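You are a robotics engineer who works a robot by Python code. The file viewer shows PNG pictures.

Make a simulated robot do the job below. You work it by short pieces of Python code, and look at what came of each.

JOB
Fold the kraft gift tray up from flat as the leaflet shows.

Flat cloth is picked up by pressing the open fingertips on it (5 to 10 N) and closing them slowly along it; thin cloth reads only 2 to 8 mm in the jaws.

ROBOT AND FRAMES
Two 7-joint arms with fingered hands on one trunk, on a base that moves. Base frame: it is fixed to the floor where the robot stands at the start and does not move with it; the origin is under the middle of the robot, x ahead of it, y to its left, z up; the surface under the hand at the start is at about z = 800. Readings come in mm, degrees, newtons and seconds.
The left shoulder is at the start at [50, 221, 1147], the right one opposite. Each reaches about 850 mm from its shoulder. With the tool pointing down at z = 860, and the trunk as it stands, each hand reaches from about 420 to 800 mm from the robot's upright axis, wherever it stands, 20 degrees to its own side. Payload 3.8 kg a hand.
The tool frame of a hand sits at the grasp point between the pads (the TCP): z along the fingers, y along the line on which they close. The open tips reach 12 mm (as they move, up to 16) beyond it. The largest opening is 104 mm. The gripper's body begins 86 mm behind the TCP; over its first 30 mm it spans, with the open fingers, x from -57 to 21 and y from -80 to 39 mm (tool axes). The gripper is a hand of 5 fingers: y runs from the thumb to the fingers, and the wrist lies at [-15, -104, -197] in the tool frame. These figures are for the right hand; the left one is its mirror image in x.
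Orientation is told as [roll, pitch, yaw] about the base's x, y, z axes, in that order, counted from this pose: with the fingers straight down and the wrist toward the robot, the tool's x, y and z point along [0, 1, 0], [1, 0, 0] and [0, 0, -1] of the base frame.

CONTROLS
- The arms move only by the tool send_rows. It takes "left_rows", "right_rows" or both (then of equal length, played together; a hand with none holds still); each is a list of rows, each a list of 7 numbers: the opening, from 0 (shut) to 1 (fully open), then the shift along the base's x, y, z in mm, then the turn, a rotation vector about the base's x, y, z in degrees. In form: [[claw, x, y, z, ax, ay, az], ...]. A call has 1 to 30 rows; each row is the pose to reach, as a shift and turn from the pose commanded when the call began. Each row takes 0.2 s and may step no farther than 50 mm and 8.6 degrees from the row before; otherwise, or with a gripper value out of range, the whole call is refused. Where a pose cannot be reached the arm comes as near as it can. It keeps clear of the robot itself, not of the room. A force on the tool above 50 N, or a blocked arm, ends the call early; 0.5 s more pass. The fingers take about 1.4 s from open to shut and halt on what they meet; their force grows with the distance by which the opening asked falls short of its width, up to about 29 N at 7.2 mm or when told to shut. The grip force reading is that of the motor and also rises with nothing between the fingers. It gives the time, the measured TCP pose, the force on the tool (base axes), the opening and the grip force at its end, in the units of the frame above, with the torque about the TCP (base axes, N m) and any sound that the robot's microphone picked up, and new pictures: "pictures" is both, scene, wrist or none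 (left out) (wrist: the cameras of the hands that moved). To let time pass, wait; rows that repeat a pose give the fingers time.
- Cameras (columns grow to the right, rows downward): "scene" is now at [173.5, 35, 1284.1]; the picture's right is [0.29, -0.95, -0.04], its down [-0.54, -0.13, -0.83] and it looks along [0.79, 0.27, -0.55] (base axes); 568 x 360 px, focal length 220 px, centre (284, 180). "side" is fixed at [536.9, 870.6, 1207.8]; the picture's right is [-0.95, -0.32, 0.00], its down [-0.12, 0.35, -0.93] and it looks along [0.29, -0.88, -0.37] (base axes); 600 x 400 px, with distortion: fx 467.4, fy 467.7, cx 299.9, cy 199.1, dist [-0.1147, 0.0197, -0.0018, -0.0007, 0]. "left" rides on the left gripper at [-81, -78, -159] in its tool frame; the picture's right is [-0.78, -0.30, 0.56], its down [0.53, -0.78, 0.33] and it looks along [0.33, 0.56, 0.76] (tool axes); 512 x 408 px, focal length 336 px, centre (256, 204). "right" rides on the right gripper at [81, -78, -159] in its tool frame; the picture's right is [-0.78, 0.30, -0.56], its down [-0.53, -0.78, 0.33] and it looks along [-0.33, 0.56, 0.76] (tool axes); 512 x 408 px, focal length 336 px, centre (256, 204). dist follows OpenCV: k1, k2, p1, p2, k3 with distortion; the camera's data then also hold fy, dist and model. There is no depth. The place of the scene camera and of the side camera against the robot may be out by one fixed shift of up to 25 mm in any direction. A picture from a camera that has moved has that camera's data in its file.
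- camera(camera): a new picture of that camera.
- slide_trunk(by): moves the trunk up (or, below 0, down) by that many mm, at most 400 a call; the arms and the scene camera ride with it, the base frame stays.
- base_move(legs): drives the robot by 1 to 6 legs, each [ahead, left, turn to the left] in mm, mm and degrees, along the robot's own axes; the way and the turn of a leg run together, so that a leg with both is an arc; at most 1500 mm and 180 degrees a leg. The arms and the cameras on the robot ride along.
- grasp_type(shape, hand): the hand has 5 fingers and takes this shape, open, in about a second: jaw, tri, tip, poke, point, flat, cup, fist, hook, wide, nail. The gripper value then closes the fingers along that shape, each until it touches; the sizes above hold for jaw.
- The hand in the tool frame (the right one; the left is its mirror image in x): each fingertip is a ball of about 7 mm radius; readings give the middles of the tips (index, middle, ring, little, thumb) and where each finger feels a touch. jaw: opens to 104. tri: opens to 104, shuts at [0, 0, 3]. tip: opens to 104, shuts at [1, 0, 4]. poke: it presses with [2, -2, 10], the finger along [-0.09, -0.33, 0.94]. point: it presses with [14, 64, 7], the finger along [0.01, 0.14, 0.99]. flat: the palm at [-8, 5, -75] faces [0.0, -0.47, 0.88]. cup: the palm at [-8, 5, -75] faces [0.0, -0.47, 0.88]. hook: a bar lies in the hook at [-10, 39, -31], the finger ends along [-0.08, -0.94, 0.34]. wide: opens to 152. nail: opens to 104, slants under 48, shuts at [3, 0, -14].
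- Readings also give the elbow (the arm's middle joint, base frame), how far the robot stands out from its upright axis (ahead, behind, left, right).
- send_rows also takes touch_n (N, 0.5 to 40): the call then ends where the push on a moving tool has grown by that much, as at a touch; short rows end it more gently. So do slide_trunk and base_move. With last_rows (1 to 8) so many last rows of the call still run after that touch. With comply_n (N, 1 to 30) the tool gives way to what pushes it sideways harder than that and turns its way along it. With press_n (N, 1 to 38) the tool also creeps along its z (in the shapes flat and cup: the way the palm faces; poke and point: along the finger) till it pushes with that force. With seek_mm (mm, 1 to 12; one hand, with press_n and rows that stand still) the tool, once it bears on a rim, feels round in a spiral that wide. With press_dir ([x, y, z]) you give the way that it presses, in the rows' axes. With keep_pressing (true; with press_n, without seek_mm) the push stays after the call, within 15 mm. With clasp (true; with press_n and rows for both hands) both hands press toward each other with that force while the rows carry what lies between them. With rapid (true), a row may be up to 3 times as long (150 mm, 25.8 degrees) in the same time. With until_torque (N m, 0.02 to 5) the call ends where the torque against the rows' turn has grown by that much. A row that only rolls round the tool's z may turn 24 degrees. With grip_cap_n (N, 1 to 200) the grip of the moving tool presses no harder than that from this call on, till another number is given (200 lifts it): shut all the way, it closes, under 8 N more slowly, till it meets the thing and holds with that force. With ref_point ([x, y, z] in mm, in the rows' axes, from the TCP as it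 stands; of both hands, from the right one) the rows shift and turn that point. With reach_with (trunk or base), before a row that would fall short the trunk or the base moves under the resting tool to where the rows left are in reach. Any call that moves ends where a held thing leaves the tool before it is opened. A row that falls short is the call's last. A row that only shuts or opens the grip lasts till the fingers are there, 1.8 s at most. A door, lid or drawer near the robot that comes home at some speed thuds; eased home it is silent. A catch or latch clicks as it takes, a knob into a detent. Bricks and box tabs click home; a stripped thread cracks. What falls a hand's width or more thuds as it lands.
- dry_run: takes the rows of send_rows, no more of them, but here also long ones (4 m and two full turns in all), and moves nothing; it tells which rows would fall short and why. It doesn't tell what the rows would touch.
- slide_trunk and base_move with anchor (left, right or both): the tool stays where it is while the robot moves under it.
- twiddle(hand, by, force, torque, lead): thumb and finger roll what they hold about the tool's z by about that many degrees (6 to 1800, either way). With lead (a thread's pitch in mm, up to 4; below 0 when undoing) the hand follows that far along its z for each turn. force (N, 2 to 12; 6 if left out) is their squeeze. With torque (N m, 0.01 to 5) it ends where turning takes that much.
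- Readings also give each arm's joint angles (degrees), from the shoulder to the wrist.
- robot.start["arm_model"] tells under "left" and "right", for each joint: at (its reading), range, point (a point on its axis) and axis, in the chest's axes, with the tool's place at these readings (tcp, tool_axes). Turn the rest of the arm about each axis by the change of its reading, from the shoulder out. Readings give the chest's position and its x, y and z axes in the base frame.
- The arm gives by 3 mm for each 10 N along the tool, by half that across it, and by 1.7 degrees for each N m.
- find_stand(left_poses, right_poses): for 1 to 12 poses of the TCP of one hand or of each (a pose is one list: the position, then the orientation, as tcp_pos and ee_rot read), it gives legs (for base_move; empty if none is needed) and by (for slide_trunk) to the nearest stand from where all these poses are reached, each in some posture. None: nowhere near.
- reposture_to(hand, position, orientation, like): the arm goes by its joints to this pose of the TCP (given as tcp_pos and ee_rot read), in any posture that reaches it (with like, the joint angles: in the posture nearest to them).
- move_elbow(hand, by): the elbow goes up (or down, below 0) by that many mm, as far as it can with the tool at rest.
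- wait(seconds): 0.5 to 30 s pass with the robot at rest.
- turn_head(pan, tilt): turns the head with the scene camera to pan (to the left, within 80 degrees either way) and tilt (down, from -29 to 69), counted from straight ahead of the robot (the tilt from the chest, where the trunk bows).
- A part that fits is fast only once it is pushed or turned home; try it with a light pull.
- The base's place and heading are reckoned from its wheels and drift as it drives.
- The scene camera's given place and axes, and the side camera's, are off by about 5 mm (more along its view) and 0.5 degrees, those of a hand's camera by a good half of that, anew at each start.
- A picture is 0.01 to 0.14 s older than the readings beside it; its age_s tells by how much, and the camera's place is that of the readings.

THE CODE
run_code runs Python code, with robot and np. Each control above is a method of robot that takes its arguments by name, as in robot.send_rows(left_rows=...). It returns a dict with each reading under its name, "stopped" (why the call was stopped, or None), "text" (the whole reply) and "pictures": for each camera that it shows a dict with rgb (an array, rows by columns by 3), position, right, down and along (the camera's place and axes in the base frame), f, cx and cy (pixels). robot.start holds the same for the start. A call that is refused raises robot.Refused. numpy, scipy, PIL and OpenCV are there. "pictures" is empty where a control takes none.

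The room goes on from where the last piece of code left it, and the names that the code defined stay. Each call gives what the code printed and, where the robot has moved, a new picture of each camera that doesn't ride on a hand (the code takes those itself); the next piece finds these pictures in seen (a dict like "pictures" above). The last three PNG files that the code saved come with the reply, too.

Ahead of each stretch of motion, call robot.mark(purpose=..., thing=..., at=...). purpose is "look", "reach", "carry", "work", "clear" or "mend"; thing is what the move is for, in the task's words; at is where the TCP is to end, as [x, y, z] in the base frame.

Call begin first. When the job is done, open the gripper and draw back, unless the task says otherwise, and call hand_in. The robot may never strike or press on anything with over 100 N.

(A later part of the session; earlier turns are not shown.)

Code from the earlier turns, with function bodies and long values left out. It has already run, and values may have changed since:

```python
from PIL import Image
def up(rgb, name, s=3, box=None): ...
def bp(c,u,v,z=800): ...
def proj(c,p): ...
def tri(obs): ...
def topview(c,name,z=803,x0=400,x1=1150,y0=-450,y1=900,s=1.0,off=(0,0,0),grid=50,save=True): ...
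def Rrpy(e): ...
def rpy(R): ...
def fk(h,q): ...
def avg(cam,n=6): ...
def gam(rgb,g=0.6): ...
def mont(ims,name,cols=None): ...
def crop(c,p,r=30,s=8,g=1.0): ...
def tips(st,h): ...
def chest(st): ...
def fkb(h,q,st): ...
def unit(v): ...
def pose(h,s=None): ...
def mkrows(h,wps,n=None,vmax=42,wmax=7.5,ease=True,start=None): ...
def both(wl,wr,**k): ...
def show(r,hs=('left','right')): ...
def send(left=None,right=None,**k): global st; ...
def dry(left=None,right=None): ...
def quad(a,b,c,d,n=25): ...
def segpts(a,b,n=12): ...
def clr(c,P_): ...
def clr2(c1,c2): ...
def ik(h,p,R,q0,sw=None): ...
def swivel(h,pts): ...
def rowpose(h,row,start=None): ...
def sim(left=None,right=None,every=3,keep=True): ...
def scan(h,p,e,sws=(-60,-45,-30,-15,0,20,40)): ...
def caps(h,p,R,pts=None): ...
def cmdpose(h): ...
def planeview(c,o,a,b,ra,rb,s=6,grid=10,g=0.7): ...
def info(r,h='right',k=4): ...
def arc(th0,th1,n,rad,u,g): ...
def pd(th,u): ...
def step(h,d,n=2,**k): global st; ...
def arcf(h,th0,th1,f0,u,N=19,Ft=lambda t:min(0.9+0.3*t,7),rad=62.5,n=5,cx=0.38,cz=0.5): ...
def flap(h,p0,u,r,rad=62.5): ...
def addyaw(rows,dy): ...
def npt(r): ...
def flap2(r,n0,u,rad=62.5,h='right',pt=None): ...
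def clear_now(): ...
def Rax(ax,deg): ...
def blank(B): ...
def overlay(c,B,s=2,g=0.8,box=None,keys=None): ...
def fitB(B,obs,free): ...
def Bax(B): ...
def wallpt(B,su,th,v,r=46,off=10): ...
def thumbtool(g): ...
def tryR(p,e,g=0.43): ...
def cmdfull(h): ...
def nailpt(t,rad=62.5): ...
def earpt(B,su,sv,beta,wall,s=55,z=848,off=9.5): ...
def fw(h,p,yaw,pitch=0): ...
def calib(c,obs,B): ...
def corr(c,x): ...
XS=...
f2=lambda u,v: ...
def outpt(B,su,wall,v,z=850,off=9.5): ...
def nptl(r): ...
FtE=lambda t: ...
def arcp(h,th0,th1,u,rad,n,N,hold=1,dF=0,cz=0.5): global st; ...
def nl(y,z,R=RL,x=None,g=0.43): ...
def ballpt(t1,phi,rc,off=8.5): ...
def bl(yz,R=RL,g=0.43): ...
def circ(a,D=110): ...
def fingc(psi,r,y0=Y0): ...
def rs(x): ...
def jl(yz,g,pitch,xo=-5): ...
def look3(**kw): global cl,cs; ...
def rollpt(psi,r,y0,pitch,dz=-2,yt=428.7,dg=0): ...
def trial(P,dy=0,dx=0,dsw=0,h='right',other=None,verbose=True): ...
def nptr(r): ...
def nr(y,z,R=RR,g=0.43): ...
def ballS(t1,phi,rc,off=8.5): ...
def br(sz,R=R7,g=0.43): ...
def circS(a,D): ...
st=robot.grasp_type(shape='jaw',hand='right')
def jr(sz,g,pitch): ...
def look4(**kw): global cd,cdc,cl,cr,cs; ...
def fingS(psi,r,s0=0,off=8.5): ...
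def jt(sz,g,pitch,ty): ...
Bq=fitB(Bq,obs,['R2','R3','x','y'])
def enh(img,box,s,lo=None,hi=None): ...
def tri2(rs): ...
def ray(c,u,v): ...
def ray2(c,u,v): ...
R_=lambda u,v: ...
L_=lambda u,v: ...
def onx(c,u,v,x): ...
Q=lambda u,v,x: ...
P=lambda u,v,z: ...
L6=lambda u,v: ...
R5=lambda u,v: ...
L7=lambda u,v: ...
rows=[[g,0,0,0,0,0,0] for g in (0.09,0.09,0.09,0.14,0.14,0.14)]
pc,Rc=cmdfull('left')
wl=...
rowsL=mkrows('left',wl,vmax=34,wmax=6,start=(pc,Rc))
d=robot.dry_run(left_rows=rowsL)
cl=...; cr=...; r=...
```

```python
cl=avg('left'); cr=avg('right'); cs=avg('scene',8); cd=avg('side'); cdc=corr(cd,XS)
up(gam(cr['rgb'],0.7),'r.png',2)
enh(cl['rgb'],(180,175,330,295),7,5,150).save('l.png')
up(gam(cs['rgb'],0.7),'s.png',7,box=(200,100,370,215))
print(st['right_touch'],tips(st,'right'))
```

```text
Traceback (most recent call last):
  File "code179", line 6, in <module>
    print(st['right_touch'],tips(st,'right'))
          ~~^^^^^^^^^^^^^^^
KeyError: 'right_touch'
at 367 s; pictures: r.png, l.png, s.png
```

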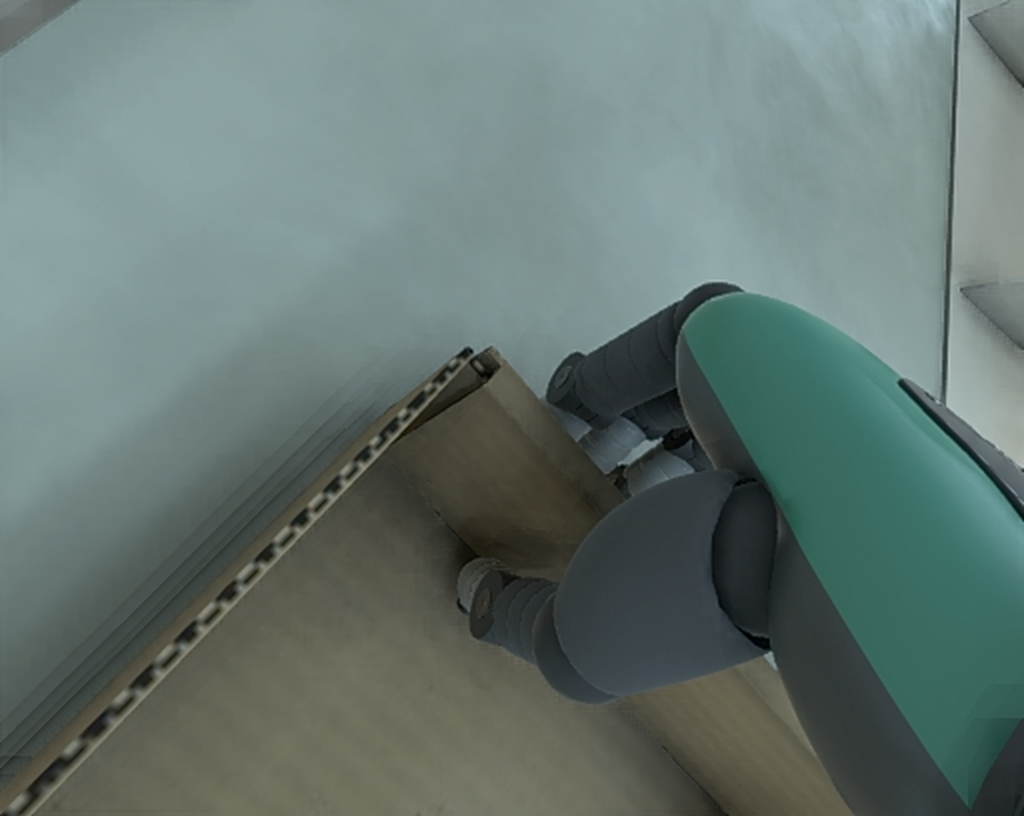

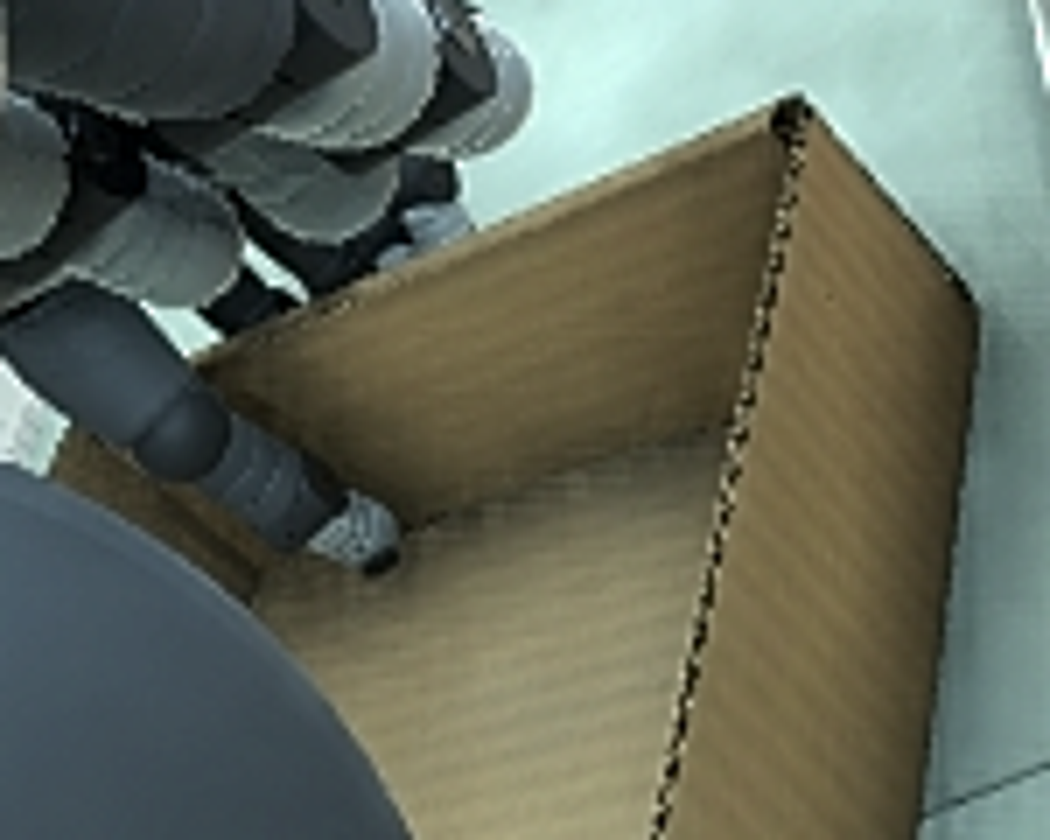

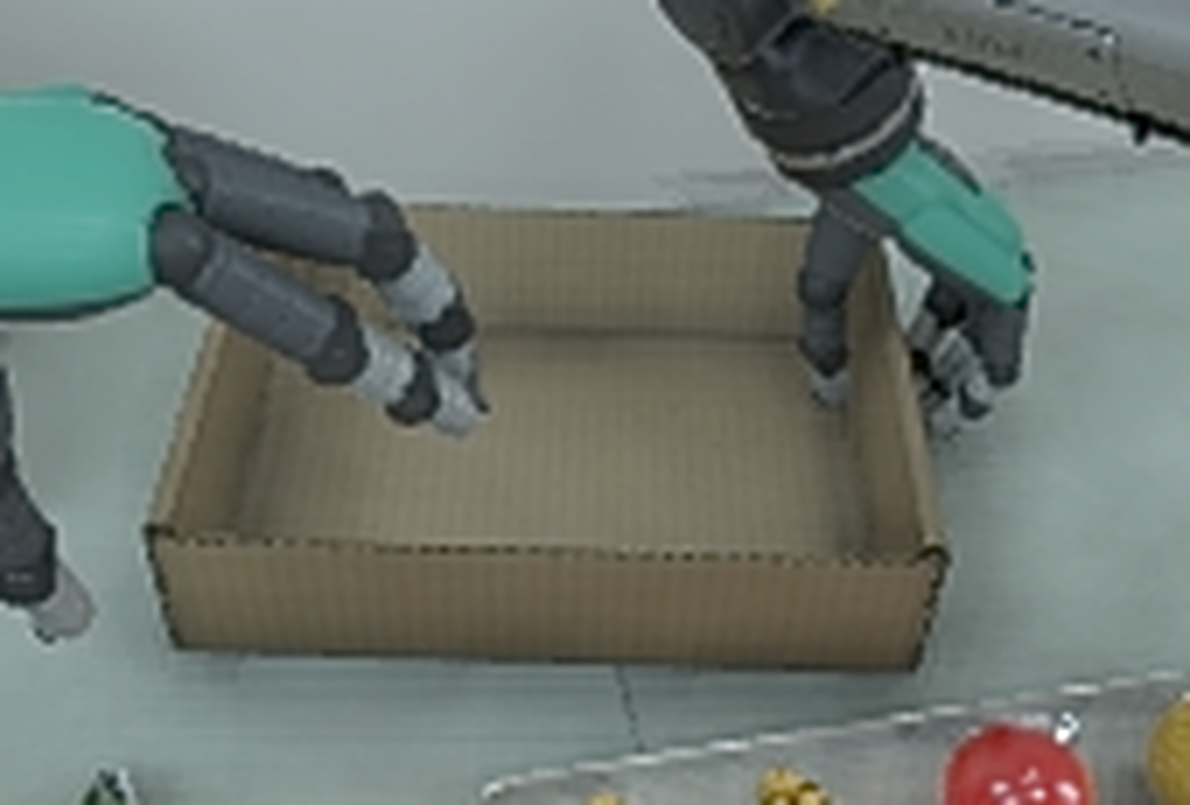

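```python
p,R=pose('right'); pc,Rc=cmdfull('right'); print(p,pc)
wr=[(pc+[0,0,10],(0,8,-89),0.38),(pc+[0,0,75],(0,8,-89),0.62),((815,240,965),(0,4,-82),1.0)]
rowsR=mkrows('right',wr,vmax=30,wmax=6,start=(pc,Rc))
print(np.array(rowsR))
d=robot.dry_run(right_rows=rowsR); print(d['text'])
if 'every row is in reach' in d['text']:
    robot.mark(purpose='clear',thing='gift tray',at=[815,240,965])
    r=send(right=rowsR,grip_cap_n=200)
    cl=avg('left'); cr=avg('right'); cs=avg('scene',8); cd=avg('side'); cdc=corr(cd,XS)
    up(gam(cr['rgb'],0.7),'r.png',2)
    up(gam(cl['rgb'],0.7),'l.png',2)
    up(gam(cs['rgb'],0.7),'s.png',7,box=(200,100,370,215))
```

```text
[878.1 247.5 815.8] [876.2 249.  816.7]
[[  0.2   0.    0.    0.2   0.    0.    0. ]
 [  0.3   0.    0.    3.1   0.    0.    0. ]
 [  0.4   0.    0.   10.6   0.    0.    0.1]
 [  0.5   0.    0.   32.9   0.    0.    0.1]
 [  0.6   0.    0.   64.7   0.    0.    0.1]
 [  0.7  -2.4  -0.3  89.   -0.2   0.    0.3]
 [  0.8 -14.9  -2.2 110.7  -1.   -0.    1.8]
 [  0.9 -35.6  -5.2 130.6  -2.3  -0.1   4.1]
 [  1.  -54.5  -8.  144.1  -3.6  -0.2   6.3]
 [  1.  -61.2  -9.  148.3  -4.   -0.3   7.1]]
every row is in reach
right fingertips at the last pose, as now bent (base frame): [[822.0, 227.0, 960.0], [806.0, 225.0, 960.0], [789.0, 221.0, 964.0], [776.0, 217.0, 976.0], [813.0, 255.0, 963.0]]
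t 372.4 stopped: None
  left [689.8, 509.3, 968.4] [-0.3, -25.2, -85.1] F [0.3, 0.6, 0.9] T [0.0, -0.05, -0.02] w 96.0 ff 0.1 elb [474.8, 930.2, 1036.9]
  right [815.1, 240.5, 964.2] [-0.1, 4.3, -82.3] F [0.8, 0.0, 0.1] T [0.02, 0.02, 0.02] w 98.9 ff 0.1 elb [520.8, 135.8, 1158.5]
   > right joints allow a turn about the tool's z of: [60.0, -100.0]
   > stops so far: 1
at 374 s; pictures: scene, side, r.png, l.png, s.png
```

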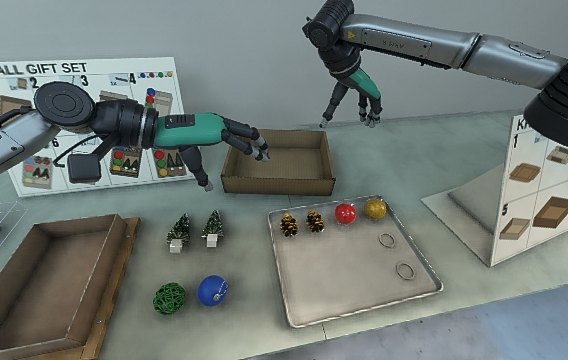

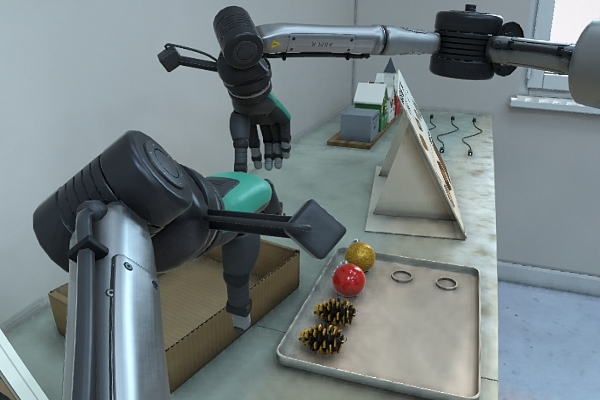

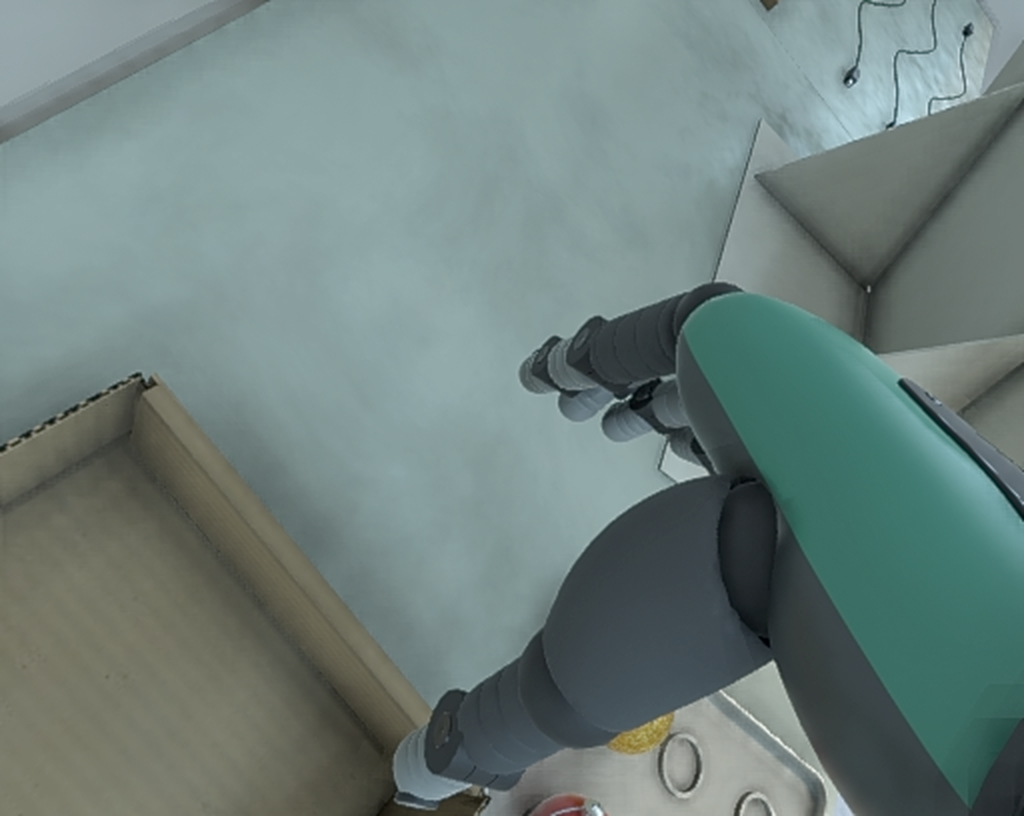

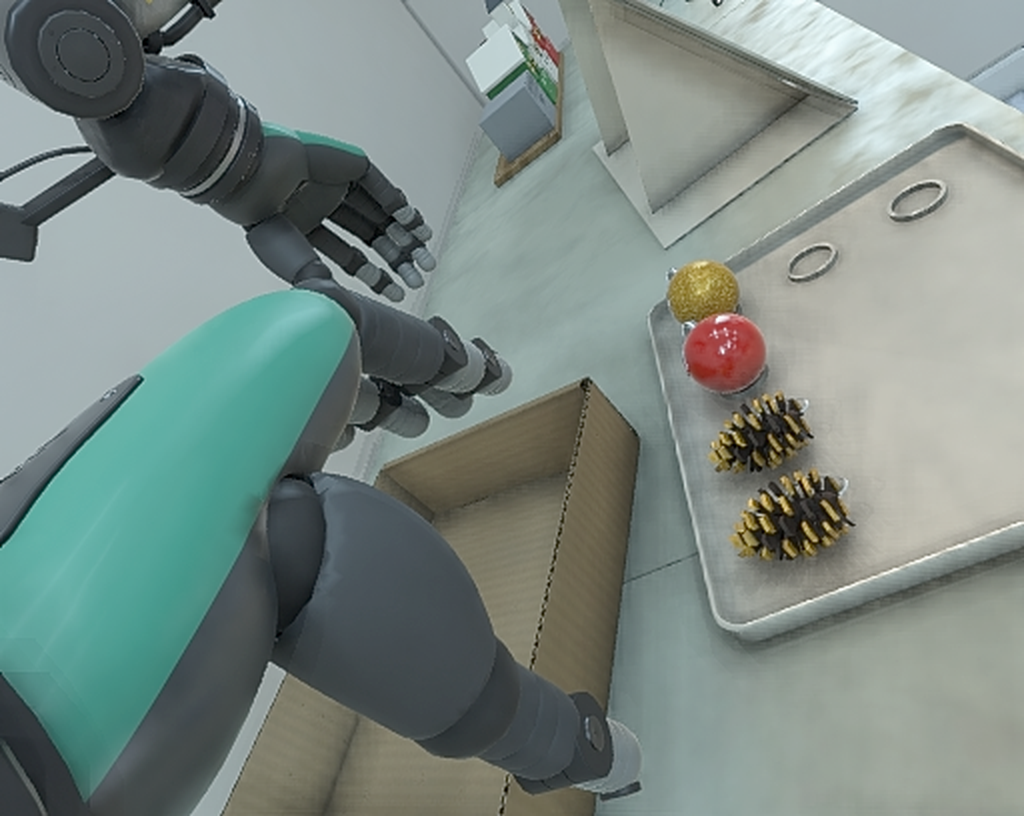

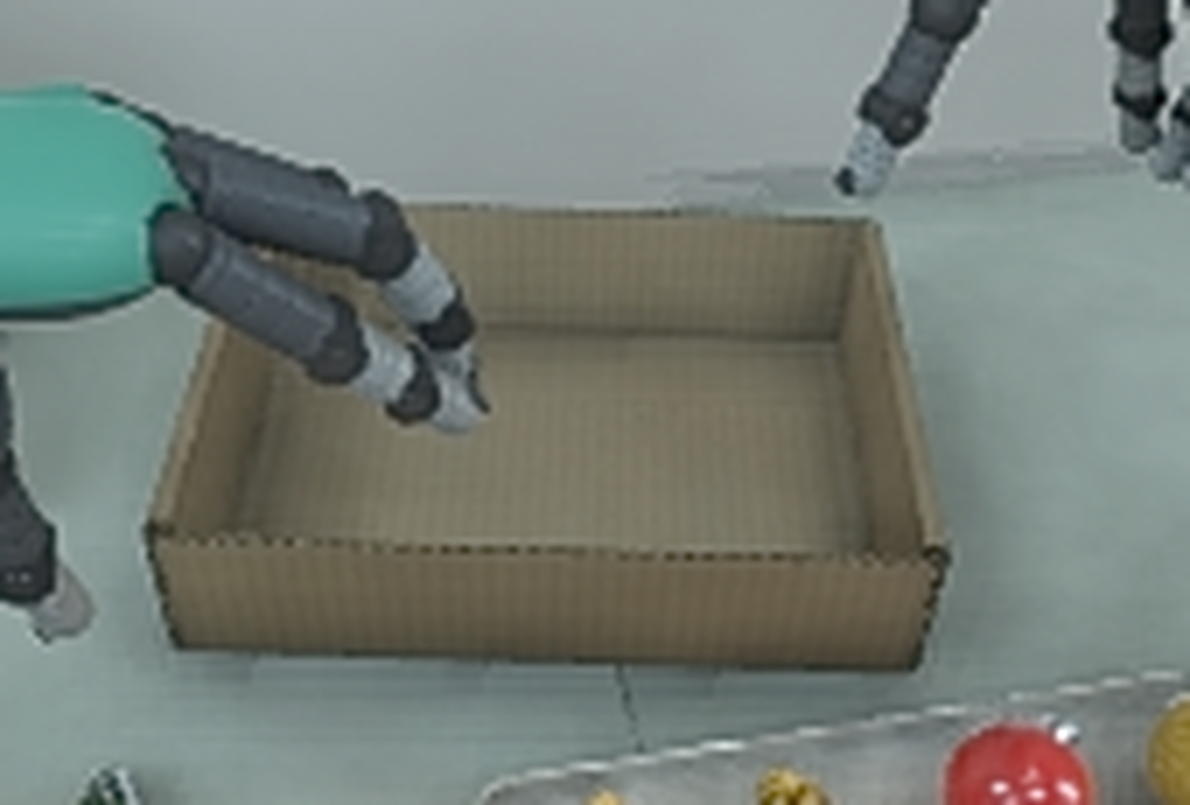

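```python
S=lambda u,v:(200+u/7,100+v/7)
B0=dict(Bq,x=858,y=410,yaw=-14,R2=90,R3=90)
obs=[(cl,'N',3,587/2,384/2),(cl,'N',0,638/2,433/2),(cl,'N',(2,3),504/2,810/2),(cl,'N',(0,1),618/2,640/2),(cl,'F',3,381/2,470/2),
     (cr,'F',3,140/2,376/2),(cr,'F',(2,3),2/2,449/2),(cr,'F',(0,1),2/2,510/2),(cr,'F',(0,1),125/2,436/2),(cr,'R1',(2,3),420/2,700/2),(cr,'N',3,482/2,806/2)]
B2=fitB(B0,obs,['x','y','yaw','N','F','R1'])
print(blank(B2)['base'].round(0))
# scene camera: same tray, own offset
B3=fitB(B2,[(cs,'N',0,*S(918,667)),(cs,'N',1,*S(178,646)),(cs,'N',3,*S(945,556)),(cs,'N',2,*S(152,535)),(cs,'F',3,*S(870,220))],['x','y','yaw','z'] if 'z' in B2 else ['x','y','yaw'])
Image.fromarray(overlay(cs,B3,8,box=(210,115,350,205))).save('s.png')
Image.fromarray(overlay(cr,B2,4,box=(0,170,260,408))).save('r.png')
enh(cs['rgb'],(215,130,265,200),14,30,150).save('d.png')
```

```text
{'x': 856.4, 'y': 397.2, 'yaw': -14.7, 'N': 90.3, 'F': 84.6, 'FR': 90, 'FL': 90, 'NR': 92, 'NL': 90, 'L1': 89, 'L2': 90, 'L3': 90, 'R1': 86.9, 'R2': 90, 'R3': 90} res [ 0.8 -0.8  2.   4.7  5.2 -1.3 -1.   0.  -0.8  0.3 -0.5 -0.1  0.4  0.   1.9 -0.6]
[[721. 288. 802.]
 [921. 235. 802.]
 [992. 507. 802.]
 [792. 559. 802.]]
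{'x': 870.0, 'y': 378.3, 'yaw': -14.0, 'N': 90.3, 'F': 84.6, 'FR': 90, 'FL': 90, 'NR': 92, 'NL': 90, 'L1': 89, 'L2': 90, 'L3': 90, 'R1': 86.9, 'R2': 90, 'R3': 90} res [-1.8  0.2  2.5  0.3 -1.2  0.1  2.6 -0.1 -0.4  0.7]
at 374 s; pictures: s.png, r.png, d.png
```

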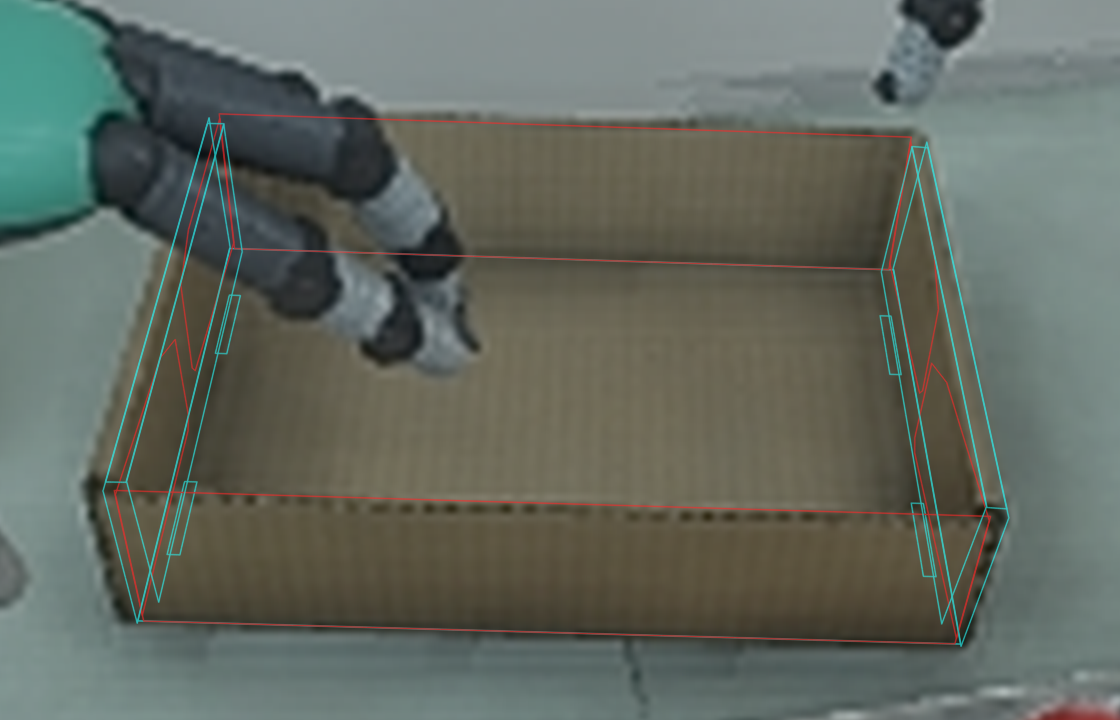

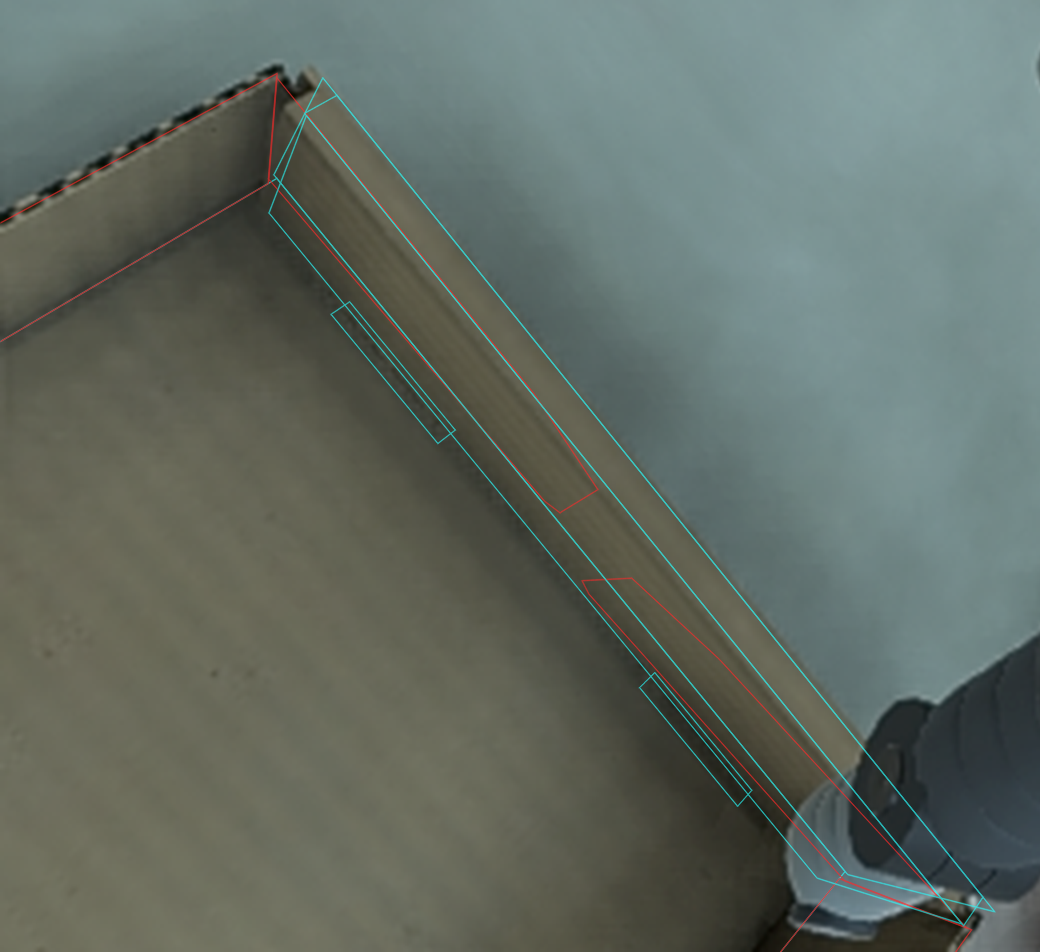

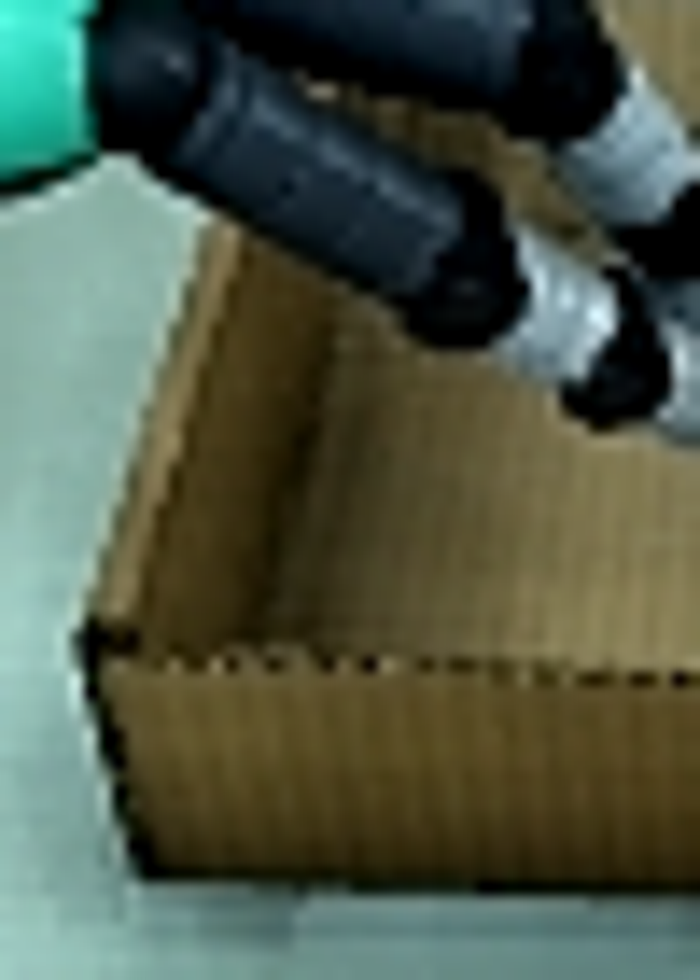

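Request:
hand_in()

```text
Handed in.
```

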